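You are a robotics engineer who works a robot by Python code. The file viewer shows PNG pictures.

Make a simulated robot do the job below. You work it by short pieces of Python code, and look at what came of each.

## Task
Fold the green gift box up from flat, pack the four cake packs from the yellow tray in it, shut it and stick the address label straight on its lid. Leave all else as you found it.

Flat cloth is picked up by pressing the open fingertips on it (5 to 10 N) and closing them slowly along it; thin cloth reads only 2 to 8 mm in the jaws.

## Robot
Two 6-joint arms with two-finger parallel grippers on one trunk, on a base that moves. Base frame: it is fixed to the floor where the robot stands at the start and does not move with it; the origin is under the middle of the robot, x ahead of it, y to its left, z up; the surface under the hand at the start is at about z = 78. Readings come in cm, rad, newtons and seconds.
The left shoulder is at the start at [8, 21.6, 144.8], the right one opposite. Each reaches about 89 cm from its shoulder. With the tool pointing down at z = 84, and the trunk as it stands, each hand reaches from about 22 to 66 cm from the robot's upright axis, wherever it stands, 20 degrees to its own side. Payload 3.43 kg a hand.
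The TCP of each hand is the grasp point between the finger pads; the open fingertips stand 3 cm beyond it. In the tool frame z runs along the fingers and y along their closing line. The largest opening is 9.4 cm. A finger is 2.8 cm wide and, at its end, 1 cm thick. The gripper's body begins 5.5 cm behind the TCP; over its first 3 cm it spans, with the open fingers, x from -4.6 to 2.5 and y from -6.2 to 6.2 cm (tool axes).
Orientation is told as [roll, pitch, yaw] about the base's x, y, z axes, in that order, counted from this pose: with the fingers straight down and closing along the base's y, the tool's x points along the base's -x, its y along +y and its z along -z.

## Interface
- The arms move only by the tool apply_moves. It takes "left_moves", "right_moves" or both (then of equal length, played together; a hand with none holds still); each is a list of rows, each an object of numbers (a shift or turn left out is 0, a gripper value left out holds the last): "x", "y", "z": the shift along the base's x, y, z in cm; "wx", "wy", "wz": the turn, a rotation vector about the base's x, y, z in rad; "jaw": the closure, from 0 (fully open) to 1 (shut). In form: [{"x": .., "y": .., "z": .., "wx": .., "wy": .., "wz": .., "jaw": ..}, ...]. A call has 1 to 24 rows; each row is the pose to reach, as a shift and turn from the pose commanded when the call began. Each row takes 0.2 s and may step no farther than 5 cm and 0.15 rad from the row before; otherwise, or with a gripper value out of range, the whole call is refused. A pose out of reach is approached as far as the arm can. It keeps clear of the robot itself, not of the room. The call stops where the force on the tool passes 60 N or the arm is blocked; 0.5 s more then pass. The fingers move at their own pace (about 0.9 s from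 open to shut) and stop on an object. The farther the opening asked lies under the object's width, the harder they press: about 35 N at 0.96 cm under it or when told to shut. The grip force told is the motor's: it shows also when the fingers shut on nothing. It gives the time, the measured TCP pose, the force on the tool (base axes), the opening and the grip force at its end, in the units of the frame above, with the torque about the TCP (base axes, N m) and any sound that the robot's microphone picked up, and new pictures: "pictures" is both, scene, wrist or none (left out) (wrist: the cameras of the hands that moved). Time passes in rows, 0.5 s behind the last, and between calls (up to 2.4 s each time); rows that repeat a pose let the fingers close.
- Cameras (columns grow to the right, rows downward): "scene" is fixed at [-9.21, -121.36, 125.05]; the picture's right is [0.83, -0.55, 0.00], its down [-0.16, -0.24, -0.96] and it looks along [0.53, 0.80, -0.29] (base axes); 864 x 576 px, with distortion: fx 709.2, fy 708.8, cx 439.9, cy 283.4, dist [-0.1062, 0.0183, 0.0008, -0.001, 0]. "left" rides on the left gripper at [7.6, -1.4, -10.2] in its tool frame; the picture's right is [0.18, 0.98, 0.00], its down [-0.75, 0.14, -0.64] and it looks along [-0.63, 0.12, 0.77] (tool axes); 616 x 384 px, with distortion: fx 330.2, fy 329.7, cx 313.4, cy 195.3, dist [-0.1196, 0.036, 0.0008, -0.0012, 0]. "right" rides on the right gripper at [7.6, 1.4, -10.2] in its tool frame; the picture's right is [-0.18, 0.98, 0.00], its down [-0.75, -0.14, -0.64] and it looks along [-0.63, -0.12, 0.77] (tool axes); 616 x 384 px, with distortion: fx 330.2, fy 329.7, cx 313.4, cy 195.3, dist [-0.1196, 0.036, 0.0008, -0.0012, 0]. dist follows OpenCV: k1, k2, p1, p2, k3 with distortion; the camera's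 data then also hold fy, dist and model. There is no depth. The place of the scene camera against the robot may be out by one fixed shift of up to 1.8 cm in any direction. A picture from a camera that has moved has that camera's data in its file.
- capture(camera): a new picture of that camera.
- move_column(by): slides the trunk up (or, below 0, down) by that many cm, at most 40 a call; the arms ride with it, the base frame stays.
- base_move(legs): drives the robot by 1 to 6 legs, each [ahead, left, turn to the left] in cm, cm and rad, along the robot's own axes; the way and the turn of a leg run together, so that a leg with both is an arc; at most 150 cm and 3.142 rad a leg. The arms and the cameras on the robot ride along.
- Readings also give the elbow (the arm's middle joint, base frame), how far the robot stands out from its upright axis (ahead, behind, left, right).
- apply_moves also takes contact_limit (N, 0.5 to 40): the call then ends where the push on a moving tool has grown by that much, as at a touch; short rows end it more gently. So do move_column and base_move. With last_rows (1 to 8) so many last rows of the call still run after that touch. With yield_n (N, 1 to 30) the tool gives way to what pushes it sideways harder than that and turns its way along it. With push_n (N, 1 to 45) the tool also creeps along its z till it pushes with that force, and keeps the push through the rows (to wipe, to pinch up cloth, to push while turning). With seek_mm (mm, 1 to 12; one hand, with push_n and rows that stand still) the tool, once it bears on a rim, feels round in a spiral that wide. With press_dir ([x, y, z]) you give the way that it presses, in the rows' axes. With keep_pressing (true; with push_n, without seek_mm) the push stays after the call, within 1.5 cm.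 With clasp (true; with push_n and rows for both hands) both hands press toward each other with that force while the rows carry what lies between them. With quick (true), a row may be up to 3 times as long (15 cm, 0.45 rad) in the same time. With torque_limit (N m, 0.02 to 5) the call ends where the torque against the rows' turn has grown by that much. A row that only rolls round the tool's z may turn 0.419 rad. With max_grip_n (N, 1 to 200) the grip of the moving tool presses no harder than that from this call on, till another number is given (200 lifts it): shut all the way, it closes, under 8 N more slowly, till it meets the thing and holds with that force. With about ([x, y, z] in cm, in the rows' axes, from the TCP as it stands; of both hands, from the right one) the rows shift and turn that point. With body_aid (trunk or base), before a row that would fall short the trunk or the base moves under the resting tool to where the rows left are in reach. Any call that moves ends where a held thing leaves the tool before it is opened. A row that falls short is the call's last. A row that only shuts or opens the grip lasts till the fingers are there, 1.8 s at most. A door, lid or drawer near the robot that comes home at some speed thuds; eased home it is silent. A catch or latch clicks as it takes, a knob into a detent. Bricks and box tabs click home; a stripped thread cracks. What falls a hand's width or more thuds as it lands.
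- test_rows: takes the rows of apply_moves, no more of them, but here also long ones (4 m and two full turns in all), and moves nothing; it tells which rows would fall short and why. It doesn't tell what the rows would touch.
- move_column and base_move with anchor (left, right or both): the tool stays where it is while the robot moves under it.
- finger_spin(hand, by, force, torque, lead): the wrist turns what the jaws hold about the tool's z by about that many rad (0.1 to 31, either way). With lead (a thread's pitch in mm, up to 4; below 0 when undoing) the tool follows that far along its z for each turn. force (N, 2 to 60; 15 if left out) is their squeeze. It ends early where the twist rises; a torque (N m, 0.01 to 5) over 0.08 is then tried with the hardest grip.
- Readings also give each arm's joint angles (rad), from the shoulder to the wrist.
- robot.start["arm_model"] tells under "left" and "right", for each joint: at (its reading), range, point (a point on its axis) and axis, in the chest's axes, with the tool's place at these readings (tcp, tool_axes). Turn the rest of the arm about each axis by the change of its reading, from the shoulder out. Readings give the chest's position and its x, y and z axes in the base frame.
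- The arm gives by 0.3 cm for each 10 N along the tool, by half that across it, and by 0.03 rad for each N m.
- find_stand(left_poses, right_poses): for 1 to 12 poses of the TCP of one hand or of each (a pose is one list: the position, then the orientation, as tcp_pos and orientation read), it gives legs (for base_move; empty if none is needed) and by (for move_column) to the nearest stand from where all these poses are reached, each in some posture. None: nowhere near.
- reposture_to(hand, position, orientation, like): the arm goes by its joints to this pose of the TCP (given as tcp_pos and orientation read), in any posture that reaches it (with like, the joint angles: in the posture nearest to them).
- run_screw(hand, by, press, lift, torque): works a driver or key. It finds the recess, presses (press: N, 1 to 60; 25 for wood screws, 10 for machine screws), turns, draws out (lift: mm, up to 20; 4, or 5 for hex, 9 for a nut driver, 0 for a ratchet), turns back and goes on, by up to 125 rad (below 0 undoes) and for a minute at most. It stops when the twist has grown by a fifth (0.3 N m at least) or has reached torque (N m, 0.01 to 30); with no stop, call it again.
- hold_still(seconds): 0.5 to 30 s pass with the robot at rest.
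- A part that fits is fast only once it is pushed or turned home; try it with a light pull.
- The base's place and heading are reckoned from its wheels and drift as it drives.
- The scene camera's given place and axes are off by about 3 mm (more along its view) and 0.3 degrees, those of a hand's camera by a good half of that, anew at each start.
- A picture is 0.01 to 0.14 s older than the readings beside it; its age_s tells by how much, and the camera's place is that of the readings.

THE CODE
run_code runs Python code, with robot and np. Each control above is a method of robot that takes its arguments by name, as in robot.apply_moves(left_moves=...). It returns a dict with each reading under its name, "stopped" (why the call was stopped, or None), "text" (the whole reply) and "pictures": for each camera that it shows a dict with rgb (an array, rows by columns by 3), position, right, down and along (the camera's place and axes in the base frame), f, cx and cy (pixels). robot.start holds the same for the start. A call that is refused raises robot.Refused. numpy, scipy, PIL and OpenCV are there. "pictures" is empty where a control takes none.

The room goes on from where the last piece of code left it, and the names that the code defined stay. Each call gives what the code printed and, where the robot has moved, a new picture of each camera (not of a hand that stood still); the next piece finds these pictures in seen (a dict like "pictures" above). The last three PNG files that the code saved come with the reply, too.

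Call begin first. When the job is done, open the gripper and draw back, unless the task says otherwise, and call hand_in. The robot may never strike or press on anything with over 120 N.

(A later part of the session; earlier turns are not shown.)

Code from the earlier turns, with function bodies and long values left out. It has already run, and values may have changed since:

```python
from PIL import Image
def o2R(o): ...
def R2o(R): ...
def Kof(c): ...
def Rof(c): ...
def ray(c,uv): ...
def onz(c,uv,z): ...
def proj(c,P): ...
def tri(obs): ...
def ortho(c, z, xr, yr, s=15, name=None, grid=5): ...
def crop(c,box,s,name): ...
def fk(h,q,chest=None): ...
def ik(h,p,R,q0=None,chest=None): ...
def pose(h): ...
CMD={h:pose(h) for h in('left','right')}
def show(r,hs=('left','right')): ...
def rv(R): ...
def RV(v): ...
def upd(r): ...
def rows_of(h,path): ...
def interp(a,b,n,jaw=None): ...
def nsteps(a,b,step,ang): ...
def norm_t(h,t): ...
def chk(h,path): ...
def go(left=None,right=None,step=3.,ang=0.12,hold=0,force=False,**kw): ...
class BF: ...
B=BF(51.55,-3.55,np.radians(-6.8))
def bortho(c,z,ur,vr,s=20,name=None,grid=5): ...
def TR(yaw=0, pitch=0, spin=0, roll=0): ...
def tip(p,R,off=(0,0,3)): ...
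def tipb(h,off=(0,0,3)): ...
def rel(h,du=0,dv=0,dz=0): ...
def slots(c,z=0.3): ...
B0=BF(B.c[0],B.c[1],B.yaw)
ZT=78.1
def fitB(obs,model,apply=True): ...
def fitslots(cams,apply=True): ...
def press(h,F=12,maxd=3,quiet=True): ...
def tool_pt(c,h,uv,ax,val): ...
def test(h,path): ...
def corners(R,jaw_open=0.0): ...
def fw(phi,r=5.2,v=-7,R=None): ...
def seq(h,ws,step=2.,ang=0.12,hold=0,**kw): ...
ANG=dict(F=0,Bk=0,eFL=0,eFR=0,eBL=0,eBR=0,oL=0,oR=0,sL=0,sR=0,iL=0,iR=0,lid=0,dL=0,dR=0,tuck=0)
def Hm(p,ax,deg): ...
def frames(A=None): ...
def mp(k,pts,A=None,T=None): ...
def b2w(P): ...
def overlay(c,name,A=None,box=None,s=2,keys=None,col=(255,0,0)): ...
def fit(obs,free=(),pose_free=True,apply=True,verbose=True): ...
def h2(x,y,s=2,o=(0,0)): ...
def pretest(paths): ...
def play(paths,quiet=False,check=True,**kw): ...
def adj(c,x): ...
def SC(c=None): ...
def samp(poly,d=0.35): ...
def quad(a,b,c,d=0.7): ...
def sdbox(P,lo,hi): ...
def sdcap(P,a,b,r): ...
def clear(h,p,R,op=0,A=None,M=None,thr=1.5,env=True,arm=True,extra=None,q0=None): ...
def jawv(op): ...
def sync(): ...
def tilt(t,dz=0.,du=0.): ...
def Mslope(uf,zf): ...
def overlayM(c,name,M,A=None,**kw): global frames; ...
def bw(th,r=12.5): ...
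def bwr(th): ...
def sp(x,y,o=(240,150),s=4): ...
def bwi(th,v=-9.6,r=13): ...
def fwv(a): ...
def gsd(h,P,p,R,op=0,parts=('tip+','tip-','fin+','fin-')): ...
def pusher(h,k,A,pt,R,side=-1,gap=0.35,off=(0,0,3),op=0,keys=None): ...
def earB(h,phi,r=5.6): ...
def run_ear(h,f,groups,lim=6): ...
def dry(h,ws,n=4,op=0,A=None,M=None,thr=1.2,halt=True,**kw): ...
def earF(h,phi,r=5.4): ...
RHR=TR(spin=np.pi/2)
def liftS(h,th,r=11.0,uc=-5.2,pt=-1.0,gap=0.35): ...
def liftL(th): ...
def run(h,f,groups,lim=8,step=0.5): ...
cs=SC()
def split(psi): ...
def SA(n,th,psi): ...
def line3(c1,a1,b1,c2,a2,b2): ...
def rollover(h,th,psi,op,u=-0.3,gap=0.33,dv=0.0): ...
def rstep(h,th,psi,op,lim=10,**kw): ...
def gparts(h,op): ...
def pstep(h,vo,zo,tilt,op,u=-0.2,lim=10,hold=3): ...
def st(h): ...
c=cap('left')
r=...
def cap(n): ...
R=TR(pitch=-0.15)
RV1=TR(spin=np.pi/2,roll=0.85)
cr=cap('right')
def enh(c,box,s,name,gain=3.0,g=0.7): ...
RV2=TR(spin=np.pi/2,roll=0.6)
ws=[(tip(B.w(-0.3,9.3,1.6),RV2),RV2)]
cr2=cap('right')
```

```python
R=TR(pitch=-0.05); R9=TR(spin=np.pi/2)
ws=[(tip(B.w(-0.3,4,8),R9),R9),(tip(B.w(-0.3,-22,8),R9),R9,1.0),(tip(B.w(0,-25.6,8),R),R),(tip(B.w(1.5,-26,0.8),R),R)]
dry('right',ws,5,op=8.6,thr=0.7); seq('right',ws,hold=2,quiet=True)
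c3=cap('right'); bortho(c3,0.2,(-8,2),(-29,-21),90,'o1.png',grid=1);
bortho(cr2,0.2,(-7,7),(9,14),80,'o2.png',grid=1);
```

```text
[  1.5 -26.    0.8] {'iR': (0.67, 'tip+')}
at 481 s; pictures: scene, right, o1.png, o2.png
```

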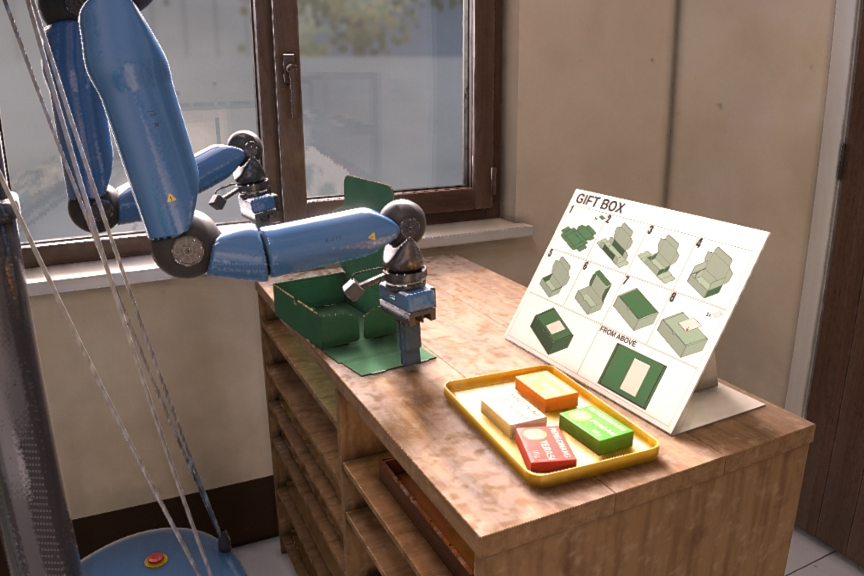

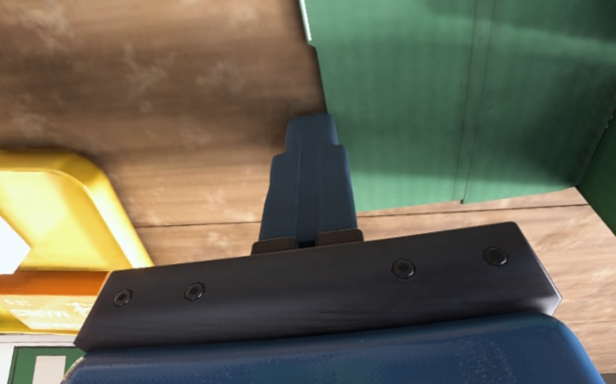

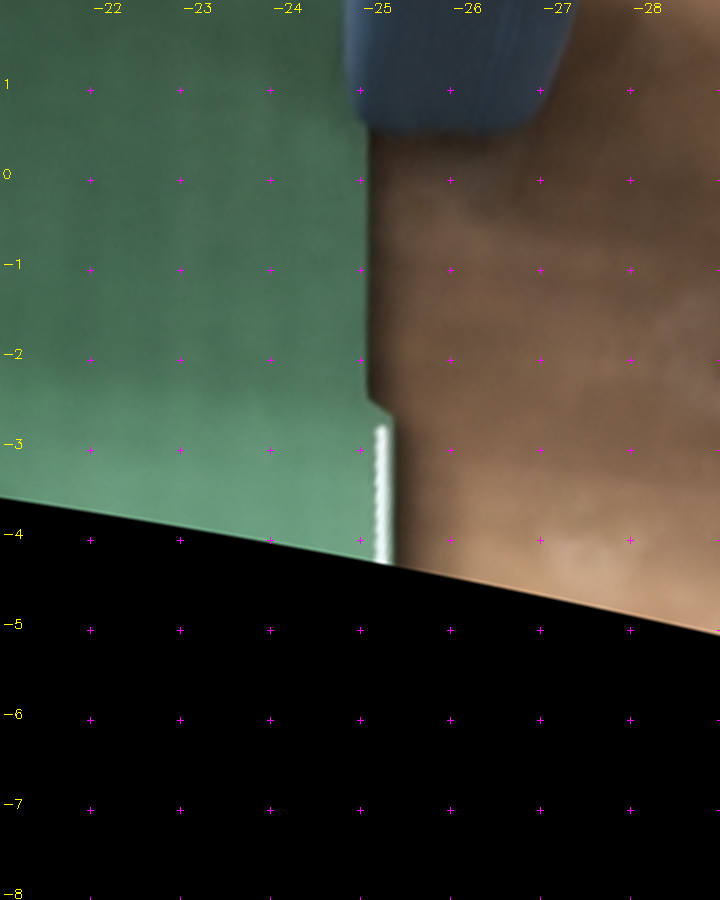

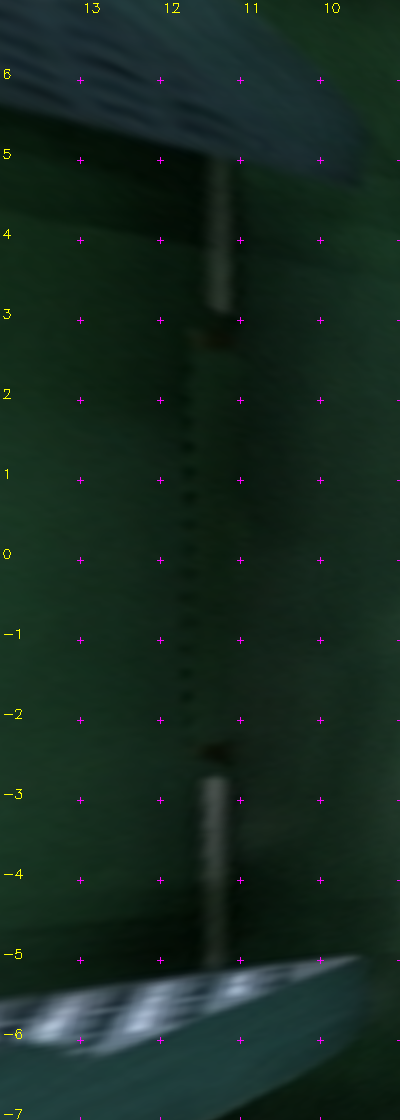

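```python
R=TR(pitch=-0.05)
seq('right',[(tip(B.w(-2,-26,8.5),R),R)],quiet=True)
R=TR()
ws=[(tip(B.w(0,11.6,8.5),R),R,jawv(3)),(tip(B.w(0,11.6,4.7),R),R)]
dry('left',ws,4,op=3,thr=0.6); seq('left',ws,quiet=True)
go(left=(None,None,1.0),hold=7,quiet=True,max_grip_n=28); st('left')
c=cap('left'); crop(c,(180,0,480,270),3,'o2.png')
for i in range(8):
    r=go(left=(rel('left',dz=-0.17),),hold=3,quiet=True); st('left')
    if r['left_mean force'][2]>22: break
cl=cap('left'); crop(cl,(180,0,480,270),3,'o1.png')
```

```text
op 0.83 g 25.9 F [-0.42  0.17  0.84] M [-0.04 -0.01 -0.06] hold [-0.04 -0.06 -0.03] out [-0.1  12.14  4.8 ] 
op 0.83 g 26.4 F [-1.    0.77  5.39] M [-0.    0.01 -0.09] hold [ 0.17 -0.14  0.06] out [-0.1  12.14  4.79] 
op 0.83 g 26.0 F [-2.29 -1.08  7.49] M [-0.05  0.11 -0.06] hold [-0.22  0.1  -0.07] out [-0.09 12.14  4.79] 
op 0.83 g 26.1 F [-3.4  -0.45 12.29] M [-0.05  0.12 -0.07] hold [ 0.17 -0.02 -0.08] out [-0.09 12.15  4.79] 
op 0.83 g 25.7 F [-2.11  1.39 17.02] M [ 0.09  0.32 -0.03] hold [-0.21 -0.09  0.  ] out [-0.09 12.13  4.79] 
op 0.83 g 26.1 F [-3.68  0.78 19.  ] M [ 0.03  0.19 -0.05] hold [-0.2  -0.01 -0.14] out [-0.09 12.14  4.79] 
op 0.84 g 25.8 F [-3.17  1.72 22.23] M [ 0.16  0.18 -0.12] hold [ 0.2   0.07 -0.14] out [-0.08 12.12  4.75]
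at 493 s; pictures: scene, right, left, o2.png, o1.png
```

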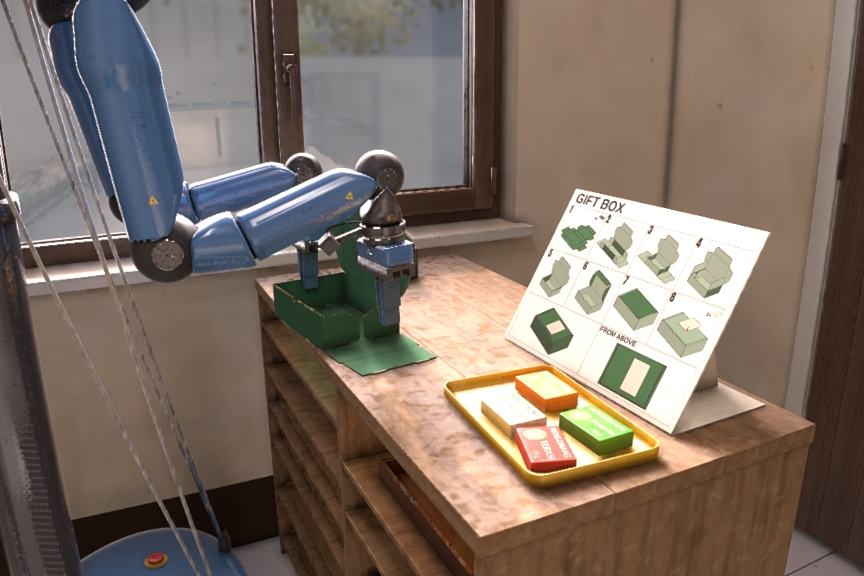

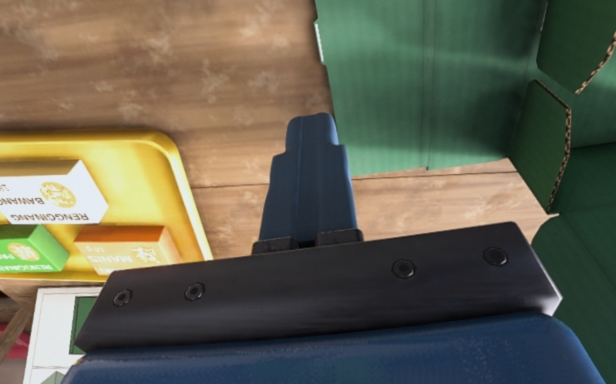

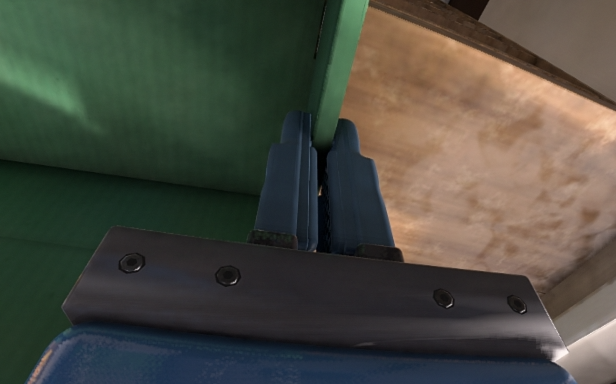

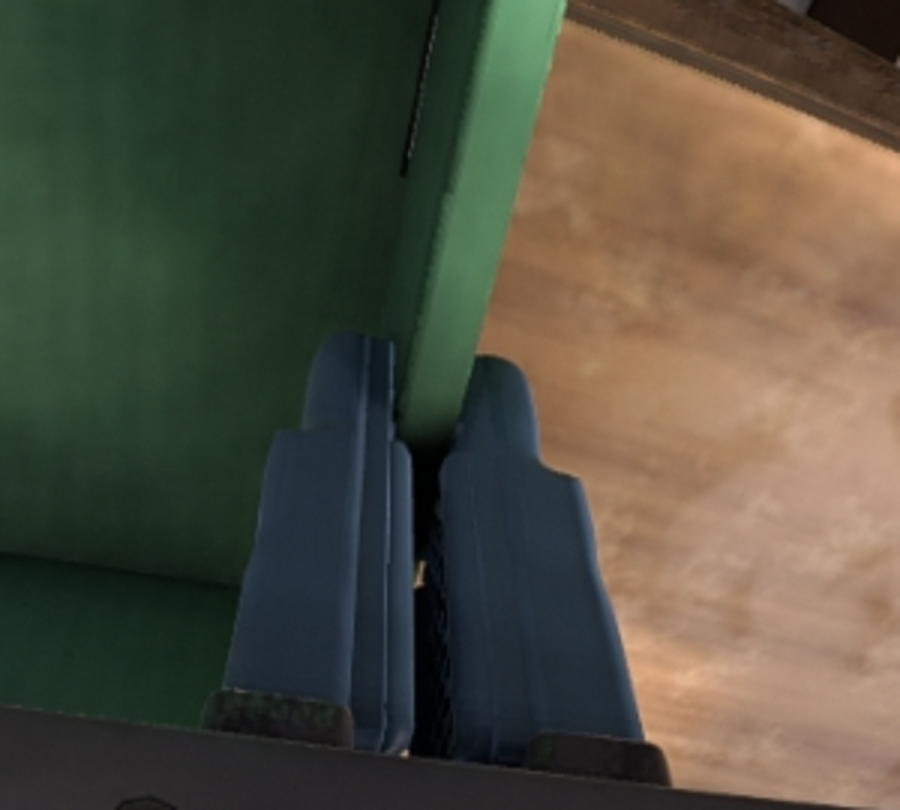

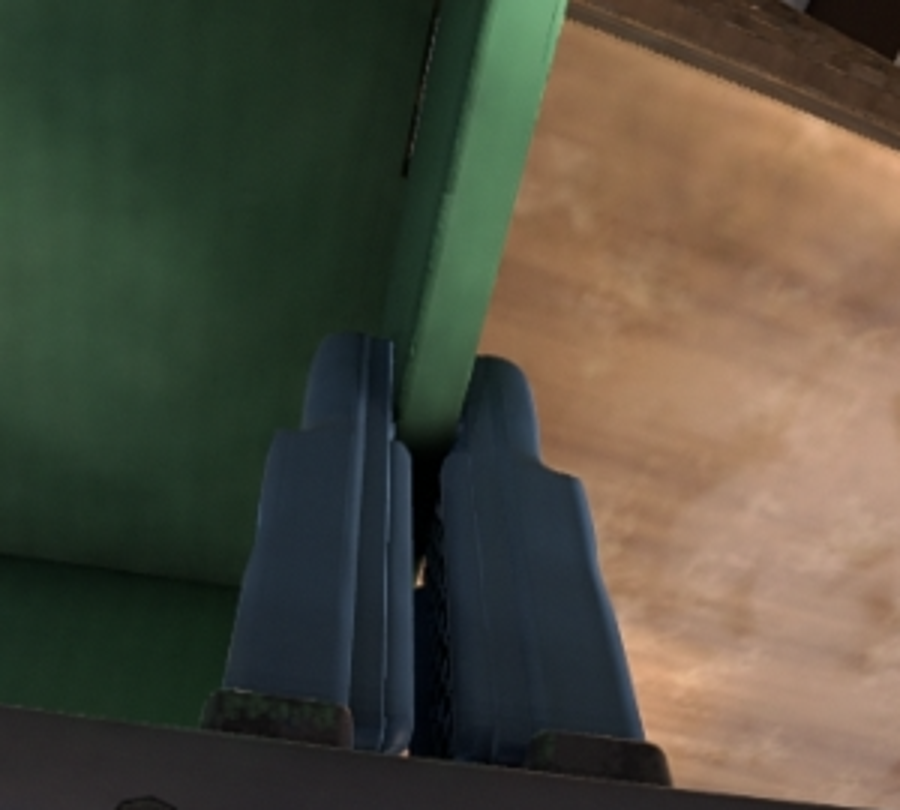

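```python
r=go(left=(None,None,1.0),hold=3,quiet=True,max_grip_n=16); st('left')
for i in range(8):
    r=go(left=(rel('left',dz=-0.17),),hold=3,quiet=True); st('left')
    if r['left_mean force'][2]>29: break
cl=cap('left'); crop(cl,(180,0,480,270),3,'o1.png')
```

```text
op 0.84 g 26.7 F [-3.03  1.99 22.15] M [ 0.14  0.18 -0.13] hold [ 0.09  0.29 -0.26] out [-0.08 12.12  4.75] 
  >> heard: click, click
op 0.91 g 17.1 F [-3.97  0.84 21.74] M [0.03 0.09 0.  ] hold [ 0.22 -0.05  0.15] out [ 0.03 12.15  4.49] 
op 0.88 g 16.5 F [-2.98  1.69 17.3 ] M [0.1  0.05 0.  ] hold [-0.03 -0.06  0.28] out [ 0.2  12.09  4.19] 
op 0.89 g 16.2 F [-3.55  2.33 21.81] M [ 0.15  0.09 -0.01] hold [-0.07  0.29  0.1 ] out [ 0.12 12.03  4.17] 
op 0.87 g 16.4 F [-3.75  2.77 24.71] M [0.22 0.06 0.  ] hold [ 0.33 -0.27 -0.12] out [ 0.14 12.02  4.12] 
op 0.87 g 16.6 F [-3.02  2.23 26.54] M [ 0.21 -0.04  0.01] hold [-0.23  0.13 -0.04] out [ 0.14 12.16  3.9 ] 
!! short left [0.12 0.11 1.24] [ 0.   -0.01 -0.  ]
op 0.87 g 16.3 F [-3.    2.12 29.29] M [0.2  0.03 0.01] hold [-0.14  0.38 -0.28] out [ 0.14 12.16  3.9 ]
at 499 s; pictures: scene, left, o1.png
```

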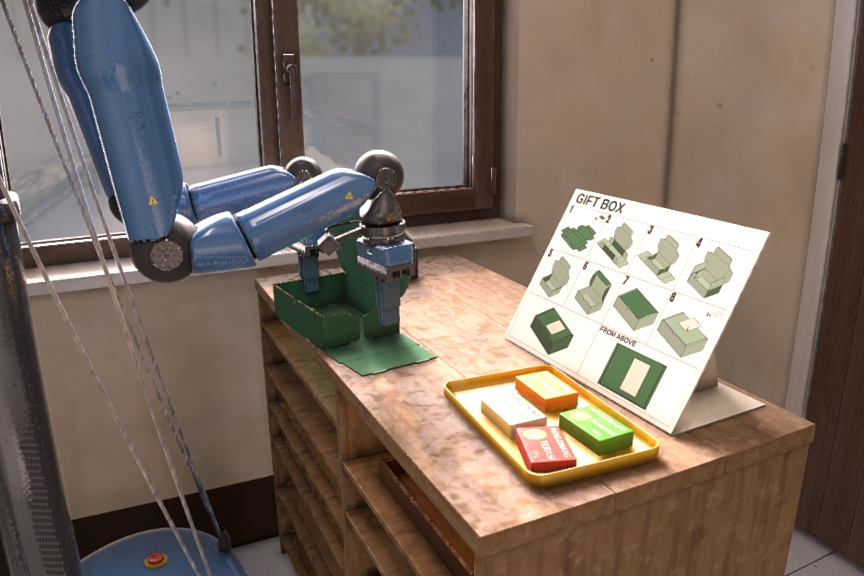

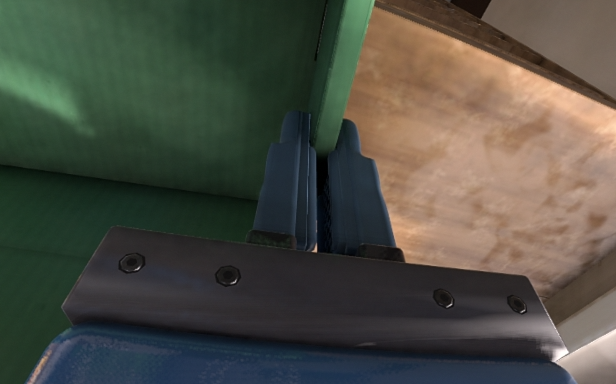

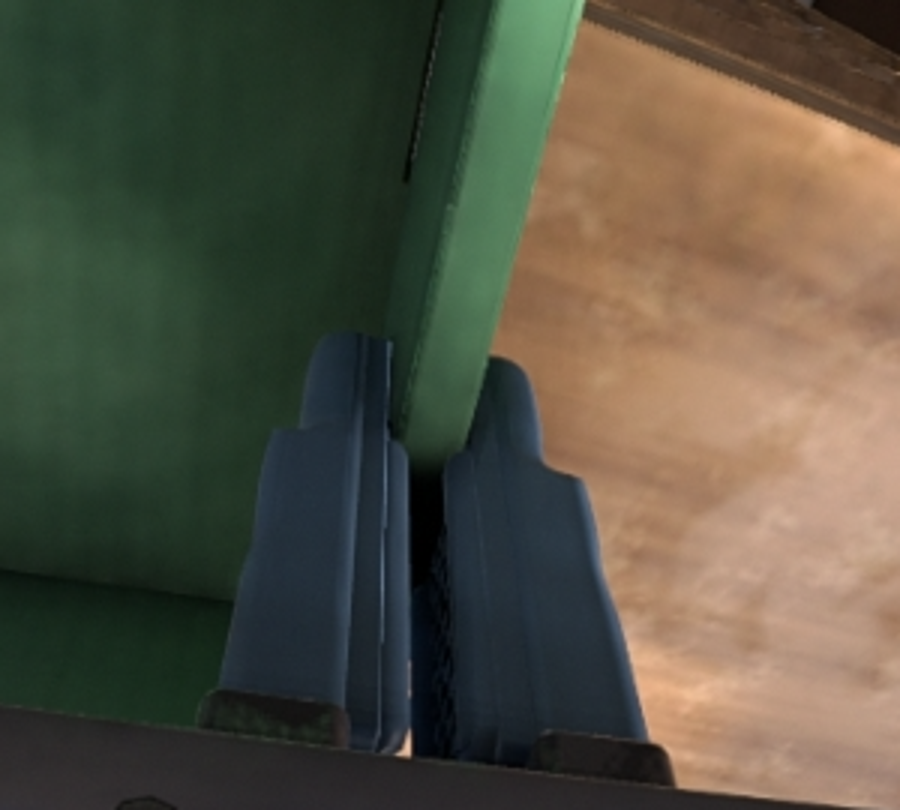

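```python
import inspect
print(CMD['left'][0],pose('left')[0])
r=robot.apply_moves(left_moves=[{'z':0.4},{'z':0.8},{'z':1.1},{'z':1.1},{'z':1.1}]); upd(r); print(r['text'])
```

```text
[45.19  8.85 85.  ] [45.19  8.85 85.  ]
time_s: 500.5
left_tcp_pos: [45.2, 8.9, 85.0]
left_orientation: [0.002, -0.005, -0.008]
left_contact_force: [-0.2, 0.0, 2.9]
left_mean force: [-0.26, -0.19, 3.48]
left_moment: [0.05, -0.14, 0.0]
left_opening: 0.88
left_grip_force: 16.4
left_joint angles: [-0.332, 0.103, 0.0, 1.684, -0.003, -1.782, 0.323]
left_elbow: [15.07, 19.21, 102.61]
right_tcp_pos: [42.64, -28.91, 89.6]
right_orientation: [0.001, -0.053, -0.008]
right_contact_force: [0.9, -0.4, 0.3]
right_mean force: [-0.49, 0.13, 0.17]
right_moment: [0.01, -0.01, 0.04]
right_opening: 0.01
right_grip_force: 27.3
right_joint angles: [0.215, -0.007, 0.0, 1.951, 0.01, -1.894, -0.202]
right_elbow: [11.36, -22.15, 101.82]
left joints allow a turn about the tool's z of: [3.316, -2.618]
trunk travel left (down, up): [-71.3, 12.7]
robot x, y, heading: [0.29, -0.31, -0.0]
stands out: [49.9, 33.2, 30.4, 33.7]
chest position: [-0.07, -0.04, 138.07]
chest axes: [[1.0, -0.0001, 0.0002], [0.0001, 1.0, 0.0001], [-0.0002, -0.0001, 1.0]]
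at 501 s; pictures: scene
```

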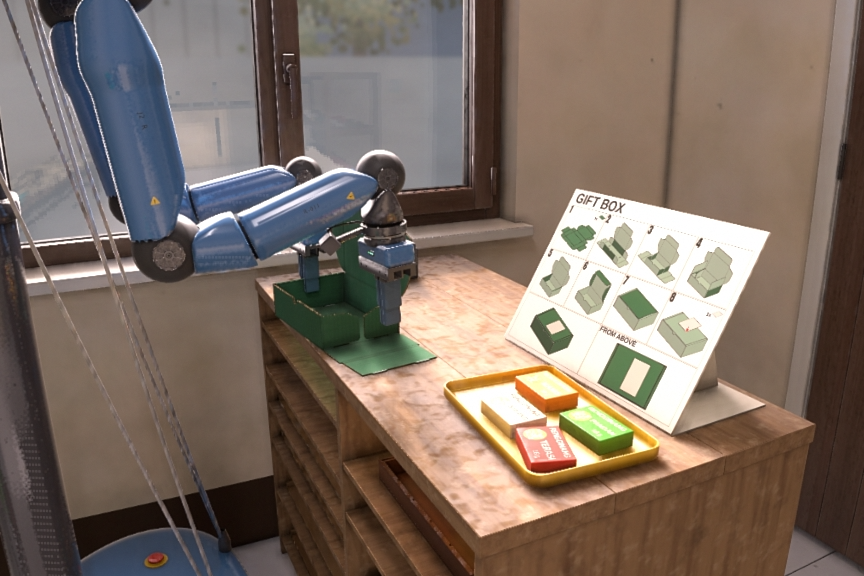

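```python
r=robot.apply_moves(left_moves=[{'z':0.1,'jaw':jawv(3.2)}]*5); upd(r); sync()
print(r['left_contact_force'],r['left_opening'])
go(left=(rel('left',dz=8),),step=1.5,quiet=True,hold=1)
go(left=(tip(B.w(-3,2,15),TR()),TR(),jawv(8.6)),quiet=True,hold=3)
cl=cap('left');cr=cap('right');cs=SC()
overlay(cl,'a.png');overlay(cr,'b.png');overlay(cs,'c.png',box=(240,180,480,400),s=4)
```

```text
[0.0, 0.3, 0.2] 3.21
Traceback (most recent call last):
  File "code95", line 3, in <module>
    go(left=(rel('left',dz=8),),step=1.5,quiet=True,hold=1)
    ~~^^^^^^^^^^^^^^^^^^^^^^^^^^^^^^^^^^^^^^^^^^^^^^^^^^^^^
  File "code4", line 56, in go
    if e>0.3 and not force: raise RuntimeError('unreachable %s %.2f %s'%(h,e,qs[-1]))
                            ^^^^^^^^^^^^^^^^^^^^^^^^^^^^^^^^^^^^^^^^^^^^^^^^^^^^^^^^^
RuntimeError: unreachable left 0.40 [-0.33  0.14  0.    1.88  0.   -2.01  0.32]
at 502 s; pictures: scene, left
```

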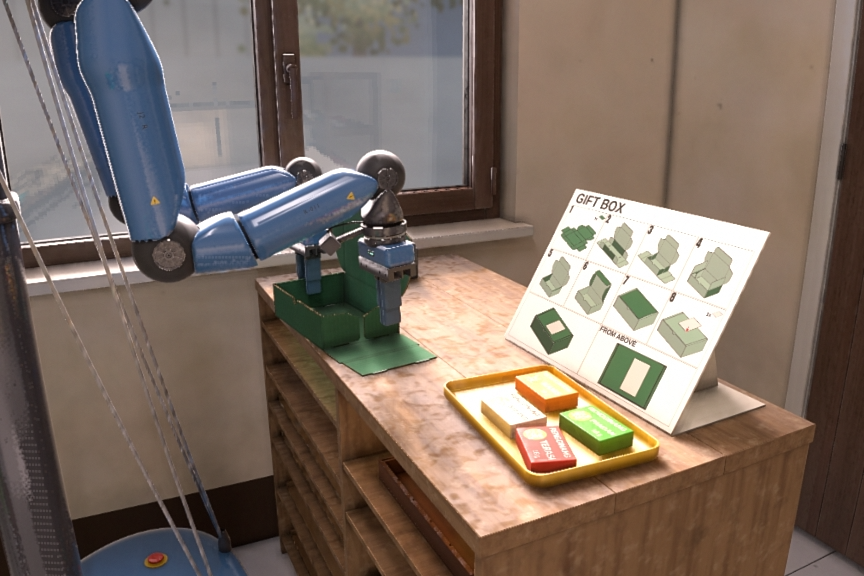

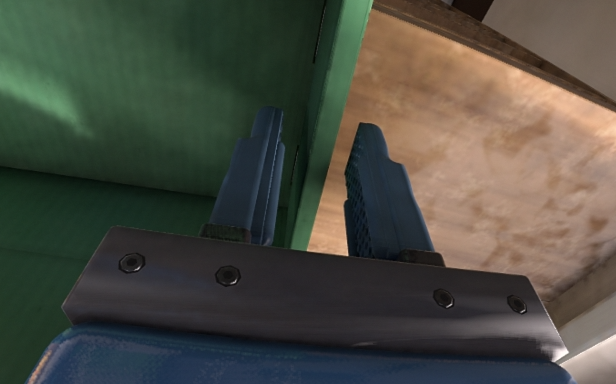

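```python
r=upd(robot.move_column(by=6.5)); sync(); print(tipb('left'),tipb('right'),r['chest position'])
R=TR(pitch=-0.1)
go(left=(tip(B.w(-1,2,13),R),R,jawv(8.6)),quiet=True,hold=3)
cl=cap('left');cr=cap('right');cs=SC()
overlay(cl,'a.png');overlay(cr,'b.png');overlay(cs,'c.png',box=(240,180,480,400),s=4)
```

```text
[ 0.03 11.62 10.31] [ -1.92 -25.96  14.75] [-0.02, 0.07, 144.52]
at 504 s; pictures: scene, right, left, a.png, b.png, c.png
```

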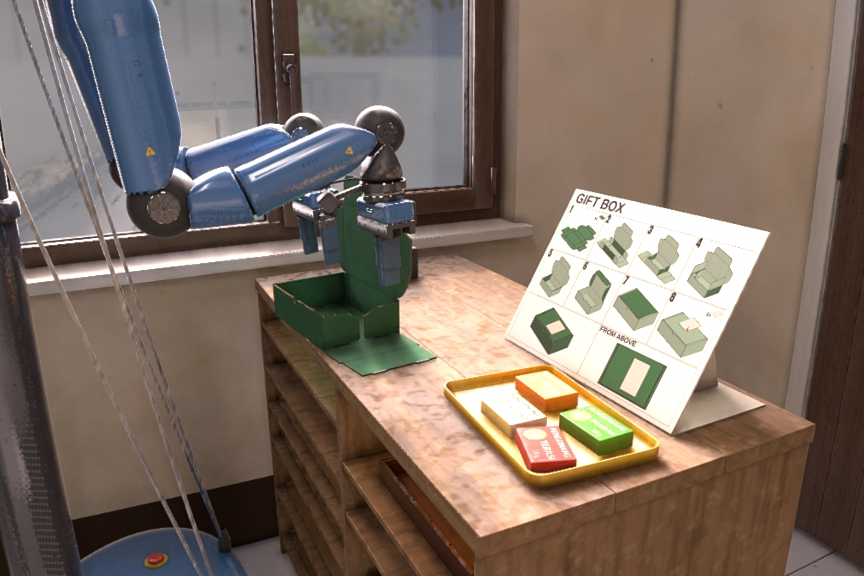

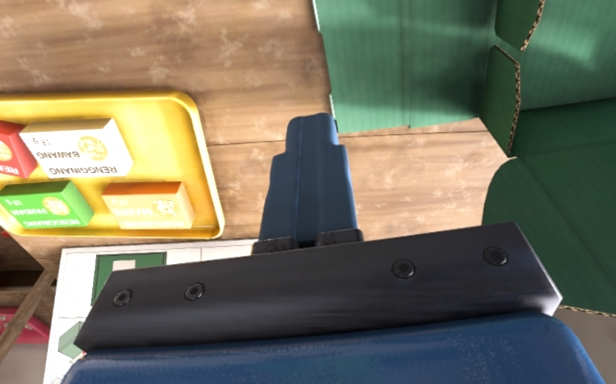

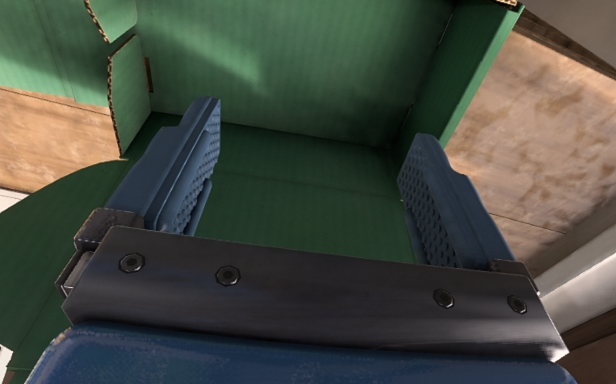

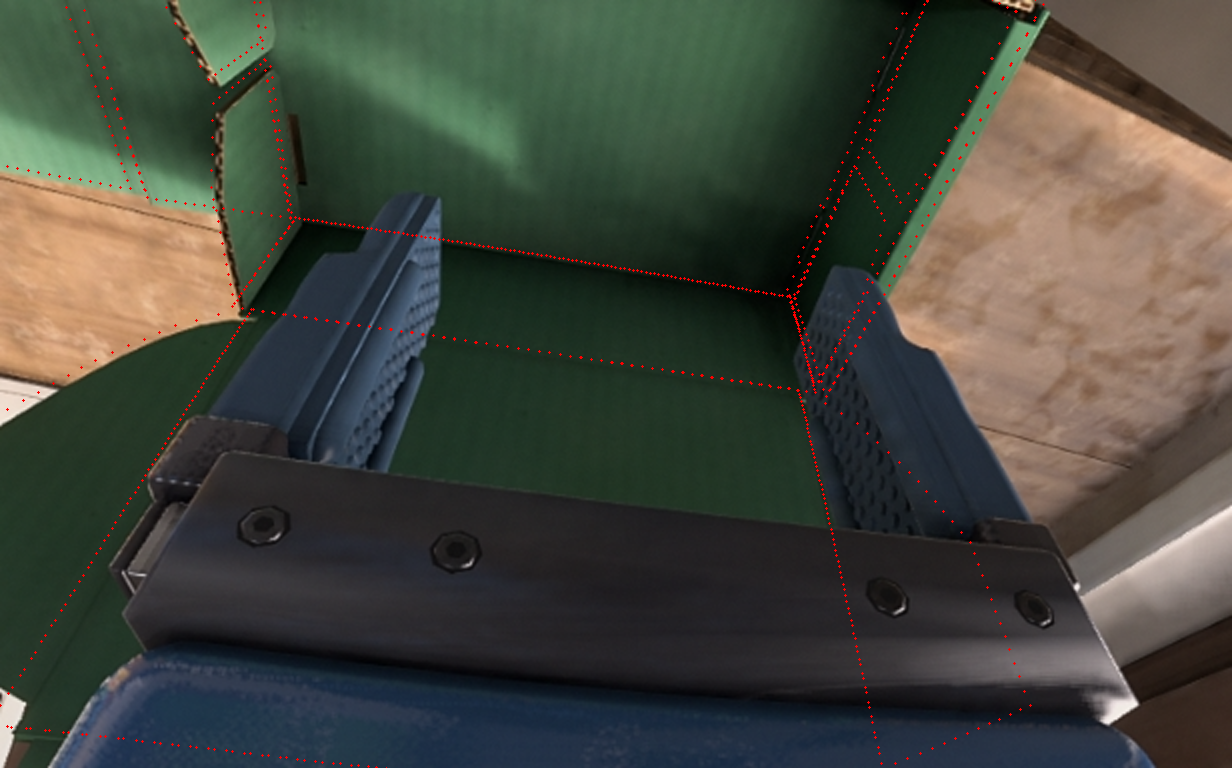

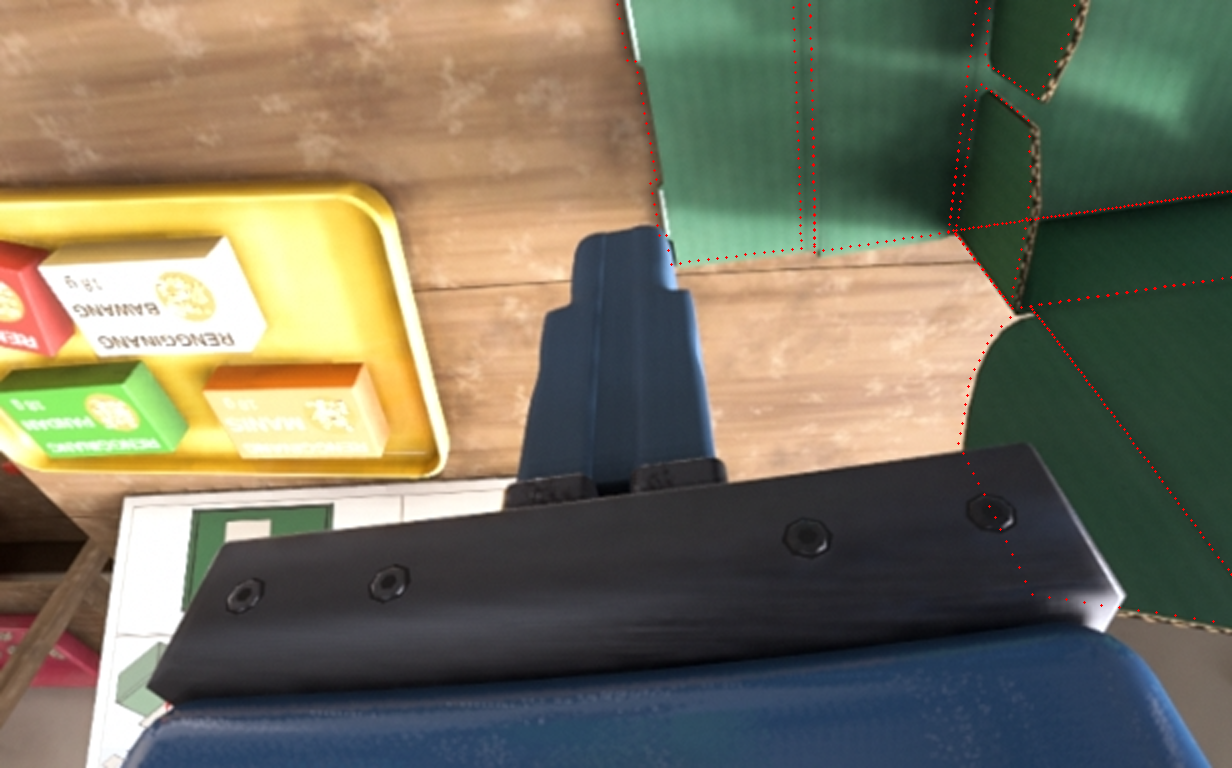

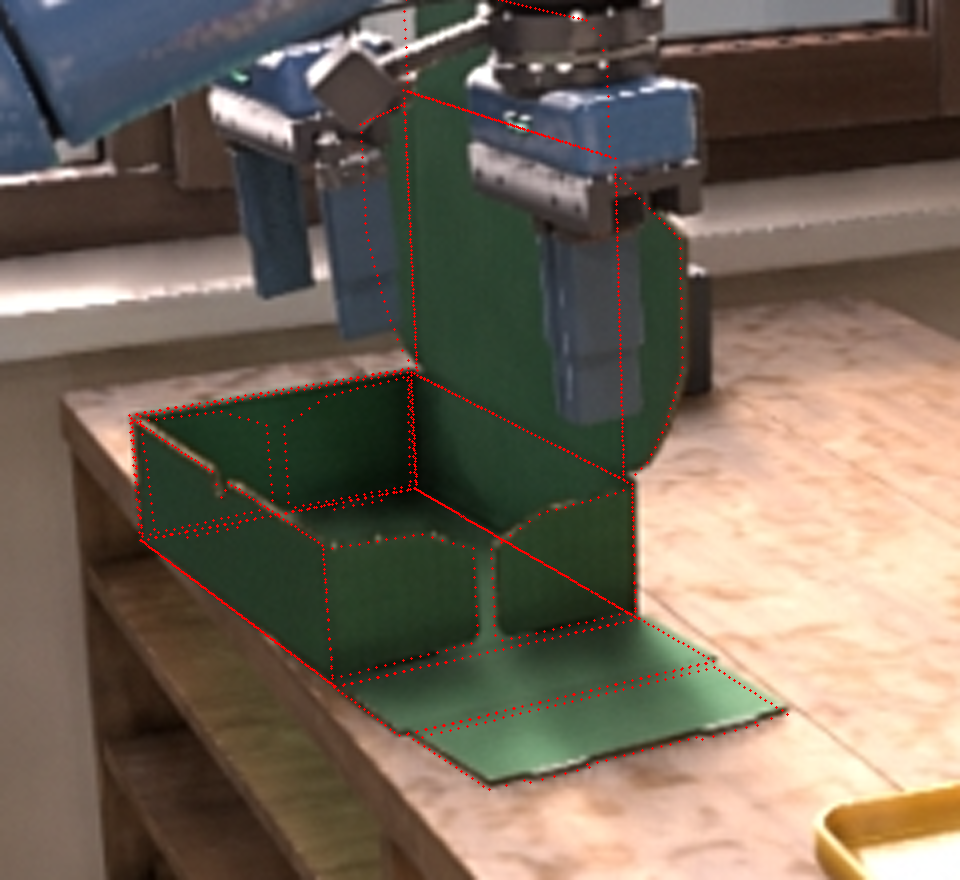

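```python
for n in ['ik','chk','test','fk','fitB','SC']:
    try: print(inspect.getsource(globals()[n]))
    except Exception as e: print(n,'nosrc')
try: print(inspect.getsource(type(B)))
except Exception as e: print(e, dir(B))
bsave=(B.c[0],B.c[1],B.yaw); print(bsave, B0.yaw)
B.set(bsave[0],bsave[1],B0.yaw-np.radians(6.5))
q=None
for th in [-6,0,15,30,45,60,75,89]:
    p,R=liftS('right',th,uc=np.interp(th,[0,90],[-5.1,-5.9]),pt=-0.72)
    q,e=ik('right',p,R,q); print(th,p.round(1),q.round(2),round(e,2),clear('right',p,R,0,{'oR':max(th,0)},thr=1.0,q0=q), robot.test_rows(right_moves=rows_of('right',[(p,R,None)]))['text'][:150])
B.set(*bsave)
```

```text
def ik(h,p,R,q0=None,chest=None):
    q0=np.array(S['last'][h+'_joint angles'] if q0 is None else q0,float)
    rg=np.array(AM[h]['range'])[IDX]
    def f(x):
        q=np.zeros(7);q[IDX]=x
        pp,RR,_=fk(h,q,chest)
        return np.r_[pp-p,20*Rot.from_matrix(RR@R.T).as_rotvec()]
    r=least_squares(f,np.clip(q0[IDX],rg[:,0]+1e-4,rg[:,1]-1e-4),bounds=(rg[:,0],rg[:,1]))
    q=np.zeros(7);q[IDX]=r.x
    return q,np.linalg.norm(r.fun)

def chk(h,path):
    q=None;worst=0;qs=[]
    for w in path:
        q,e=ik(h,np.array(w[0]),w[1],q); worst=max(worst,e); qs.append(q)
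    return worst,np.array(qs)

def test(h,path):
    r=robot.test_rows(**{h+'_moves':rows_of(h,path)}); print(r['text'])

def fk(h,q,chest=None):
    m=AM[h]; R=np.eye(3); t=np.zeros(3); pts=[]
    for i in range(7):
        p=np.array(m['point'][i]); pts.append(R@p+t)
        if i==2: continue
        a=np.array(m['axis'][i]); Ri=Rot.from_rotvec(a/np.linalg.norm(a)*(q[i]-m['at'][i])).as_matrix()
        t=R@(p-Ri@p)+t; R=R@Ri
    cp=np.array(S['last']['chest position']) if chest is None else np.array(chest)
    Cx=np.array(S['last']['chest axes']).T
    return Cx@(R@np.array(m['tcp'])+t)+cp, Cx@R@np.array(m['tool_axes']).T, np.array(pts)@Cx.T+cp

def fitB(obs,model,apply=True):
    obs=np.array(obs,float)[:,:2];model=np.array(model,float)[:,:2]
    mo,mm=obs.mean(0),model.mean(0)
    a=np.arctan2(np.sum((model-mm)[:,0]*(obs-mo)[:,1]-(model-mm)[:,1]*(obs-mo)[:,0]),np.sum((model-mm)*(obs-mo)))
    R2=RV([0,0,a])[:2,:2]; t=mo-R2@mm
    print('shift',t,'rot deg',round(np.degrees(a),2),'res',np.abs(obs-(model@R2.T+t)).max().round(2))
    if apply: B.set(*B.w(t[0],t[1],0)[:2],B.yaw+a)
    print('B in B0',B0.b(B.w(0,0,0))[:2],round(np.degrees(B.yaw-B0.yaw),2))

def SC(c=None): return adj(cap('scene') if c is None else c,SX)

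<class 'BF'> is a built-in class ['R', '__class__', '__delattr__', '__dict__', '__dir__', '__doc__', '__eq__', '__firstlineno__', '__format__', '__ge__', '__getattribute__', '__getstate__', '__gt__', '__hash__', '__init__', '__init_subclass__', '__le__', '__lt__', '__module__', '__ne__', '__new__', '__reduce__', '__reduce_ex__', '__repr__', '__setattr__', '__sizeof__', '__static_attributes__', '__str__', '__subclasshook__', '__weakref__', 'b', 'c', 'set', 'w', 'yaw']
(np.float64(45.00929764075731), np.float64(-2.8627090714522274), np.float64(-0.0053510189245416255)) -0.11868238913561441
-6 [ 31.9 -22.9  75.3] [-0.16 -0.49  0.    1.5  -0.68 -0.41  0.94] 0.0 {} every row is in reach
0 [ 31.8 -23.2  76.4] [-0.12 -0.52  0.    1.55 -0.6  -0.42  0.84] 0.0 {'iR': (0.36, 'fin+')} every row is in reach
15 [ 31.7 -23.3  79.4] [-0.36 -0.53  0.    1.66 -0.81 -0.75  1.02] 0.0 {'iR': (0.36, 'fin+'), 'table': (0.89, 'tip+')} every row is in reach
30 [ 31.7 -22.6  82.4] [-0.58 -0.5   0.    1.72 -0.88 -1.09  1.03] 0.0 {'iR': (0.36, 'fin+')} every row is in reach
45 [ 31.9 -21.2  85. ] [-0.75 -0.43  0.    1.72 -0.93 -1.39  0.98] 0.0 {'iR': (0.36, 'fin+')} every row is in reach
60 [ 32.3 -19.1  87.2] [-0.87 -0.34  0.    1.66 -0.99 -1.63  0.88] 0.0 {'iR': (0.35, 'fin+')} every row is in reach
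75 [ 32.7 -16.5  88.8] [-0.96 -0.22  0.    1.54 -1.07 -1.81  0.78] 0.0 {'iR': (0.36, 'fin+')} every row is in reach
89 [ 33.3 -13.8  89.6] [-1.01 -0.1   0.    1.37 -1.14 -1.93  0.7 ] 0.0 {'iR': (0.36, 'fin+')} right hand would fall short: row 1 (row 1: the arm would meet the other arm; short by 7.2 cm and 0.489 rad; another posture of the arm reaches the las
at 504 s; pictures: scene
```

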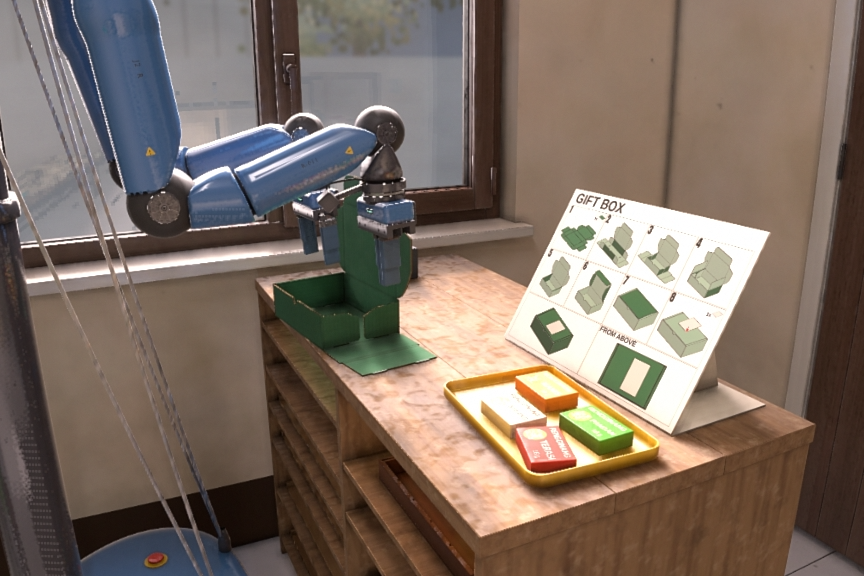

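```python
R=TR(pitch=-0.15)
go(right=(tip(B.w(-8,-34,13),R),R),quiet=True)
R=TR(pitch=-0.05)
seq('left',[(tip(B.w(0,11.65,10),R),R,jawv(3.4))],quiet=True,hold=2)
R=TR()
r=seq('left',[(tip(B.w(0,11.65,8),R),R,jawv(3.4)),(tip(B.w(0,11.65,4.6),R),R,jawv(3.4))],step=0.7,quiet=True,hold=1,contact_limit=4); st('left')
r=go(left=(None,None,1.0),hold=5,quiet=True,max_grip_n=16); st('left')
```

```text
op 3.4 g 0.1 F [-0.91  1.5   0.1 ] M [ 0.01 -0.01 -0.05] hold [-0.5 -0.   0.4] out [ 0.04 13.35  4.68] 
op 0.88 g 15.7 F [-0.17  0.02  0.39] M [-0.    0.02 -0.04] hold [-0.04  0.08  0.04] out [ 0.04 12.12  4.67]
at 513 s; pictures: scene, right, left
```

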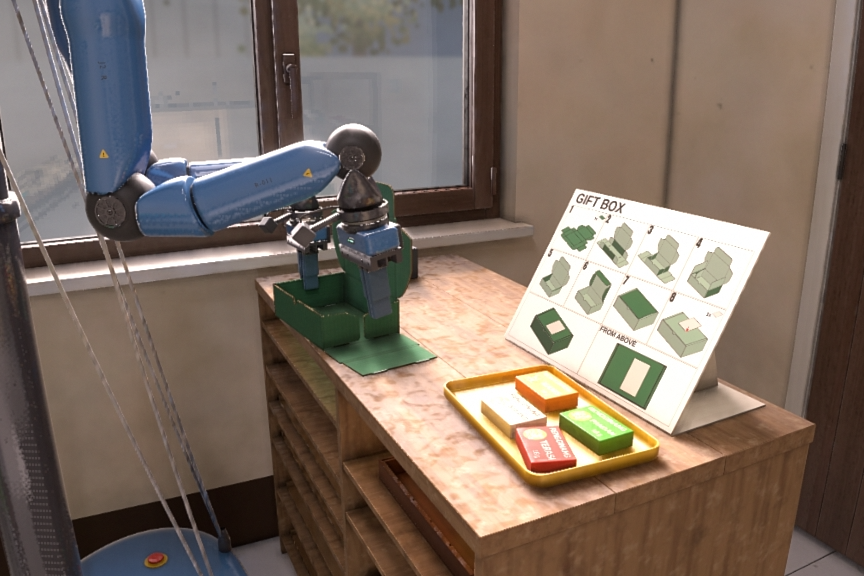

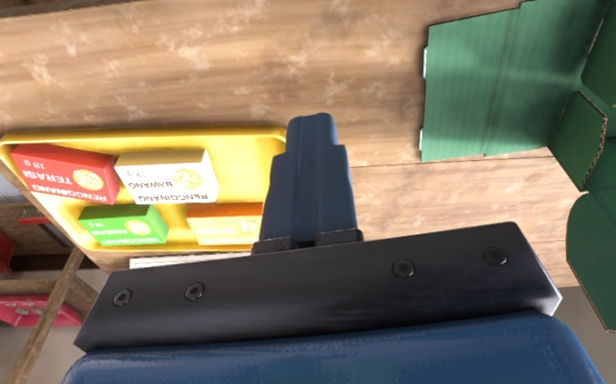

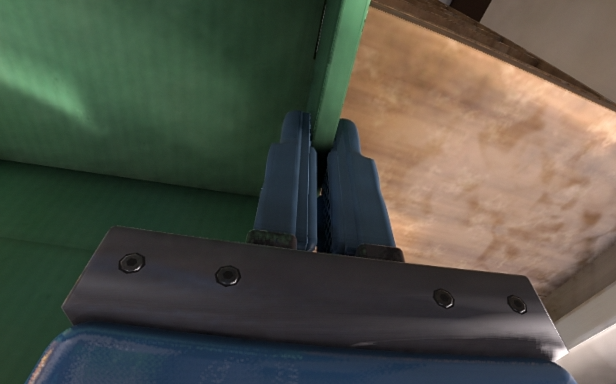

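```python
def carry(h,c_new,yaw_new,dz=0,n=None,lim=8):
    # move hand h (gripping box) so the box frame B goes to (c_new,yaw_new)
    p0,R0_=CMD[h]; c0=B.c.copy(); y0=B.yaw
    dc=np.r_[np.array(c_new)[:2]-c0[:2],0]; dy=yaw_new-y0
    n=n or int(max(np.linalg.norm(dc)/0.6,abs(dy)/0.025,2))+1
    ws=[]
    for t in np.linspace(0,1,n+1)[1:]:
        Rz=RV([0,0,dy*t]); ws.append((c0+dc*t+Rz@(p0-c0)+[0,0,dz*t],Rz@R0_,None))
    r=seq(h,ws,step=2,hold=2,quiet=True,contact_limit=lim)
    if not r['stopped']: B.set(c_new[0],c_new[1],yaw_new)
    st(h); return r
r=carry('left',B.c[:2].copy(),B0.yaw-np.radians(6.5))
cl=cap('left');cr=cap('right');cs=SC()
overlay(cl,'a.png');overlay(cr,'b.png');overlay(cs,'c.png',box=(240,180,480,400),s=4)
```

```text
op 0.88 g 16.7 F [ 0.02 -0.1  -0.05] M [-0.05  0.02  0.01] hold [-0.07  0.12 -0.13] out [-0.01 12.31  4.54]
at 516 s; pictures: scene, left, a.png, b.png, c.png
```

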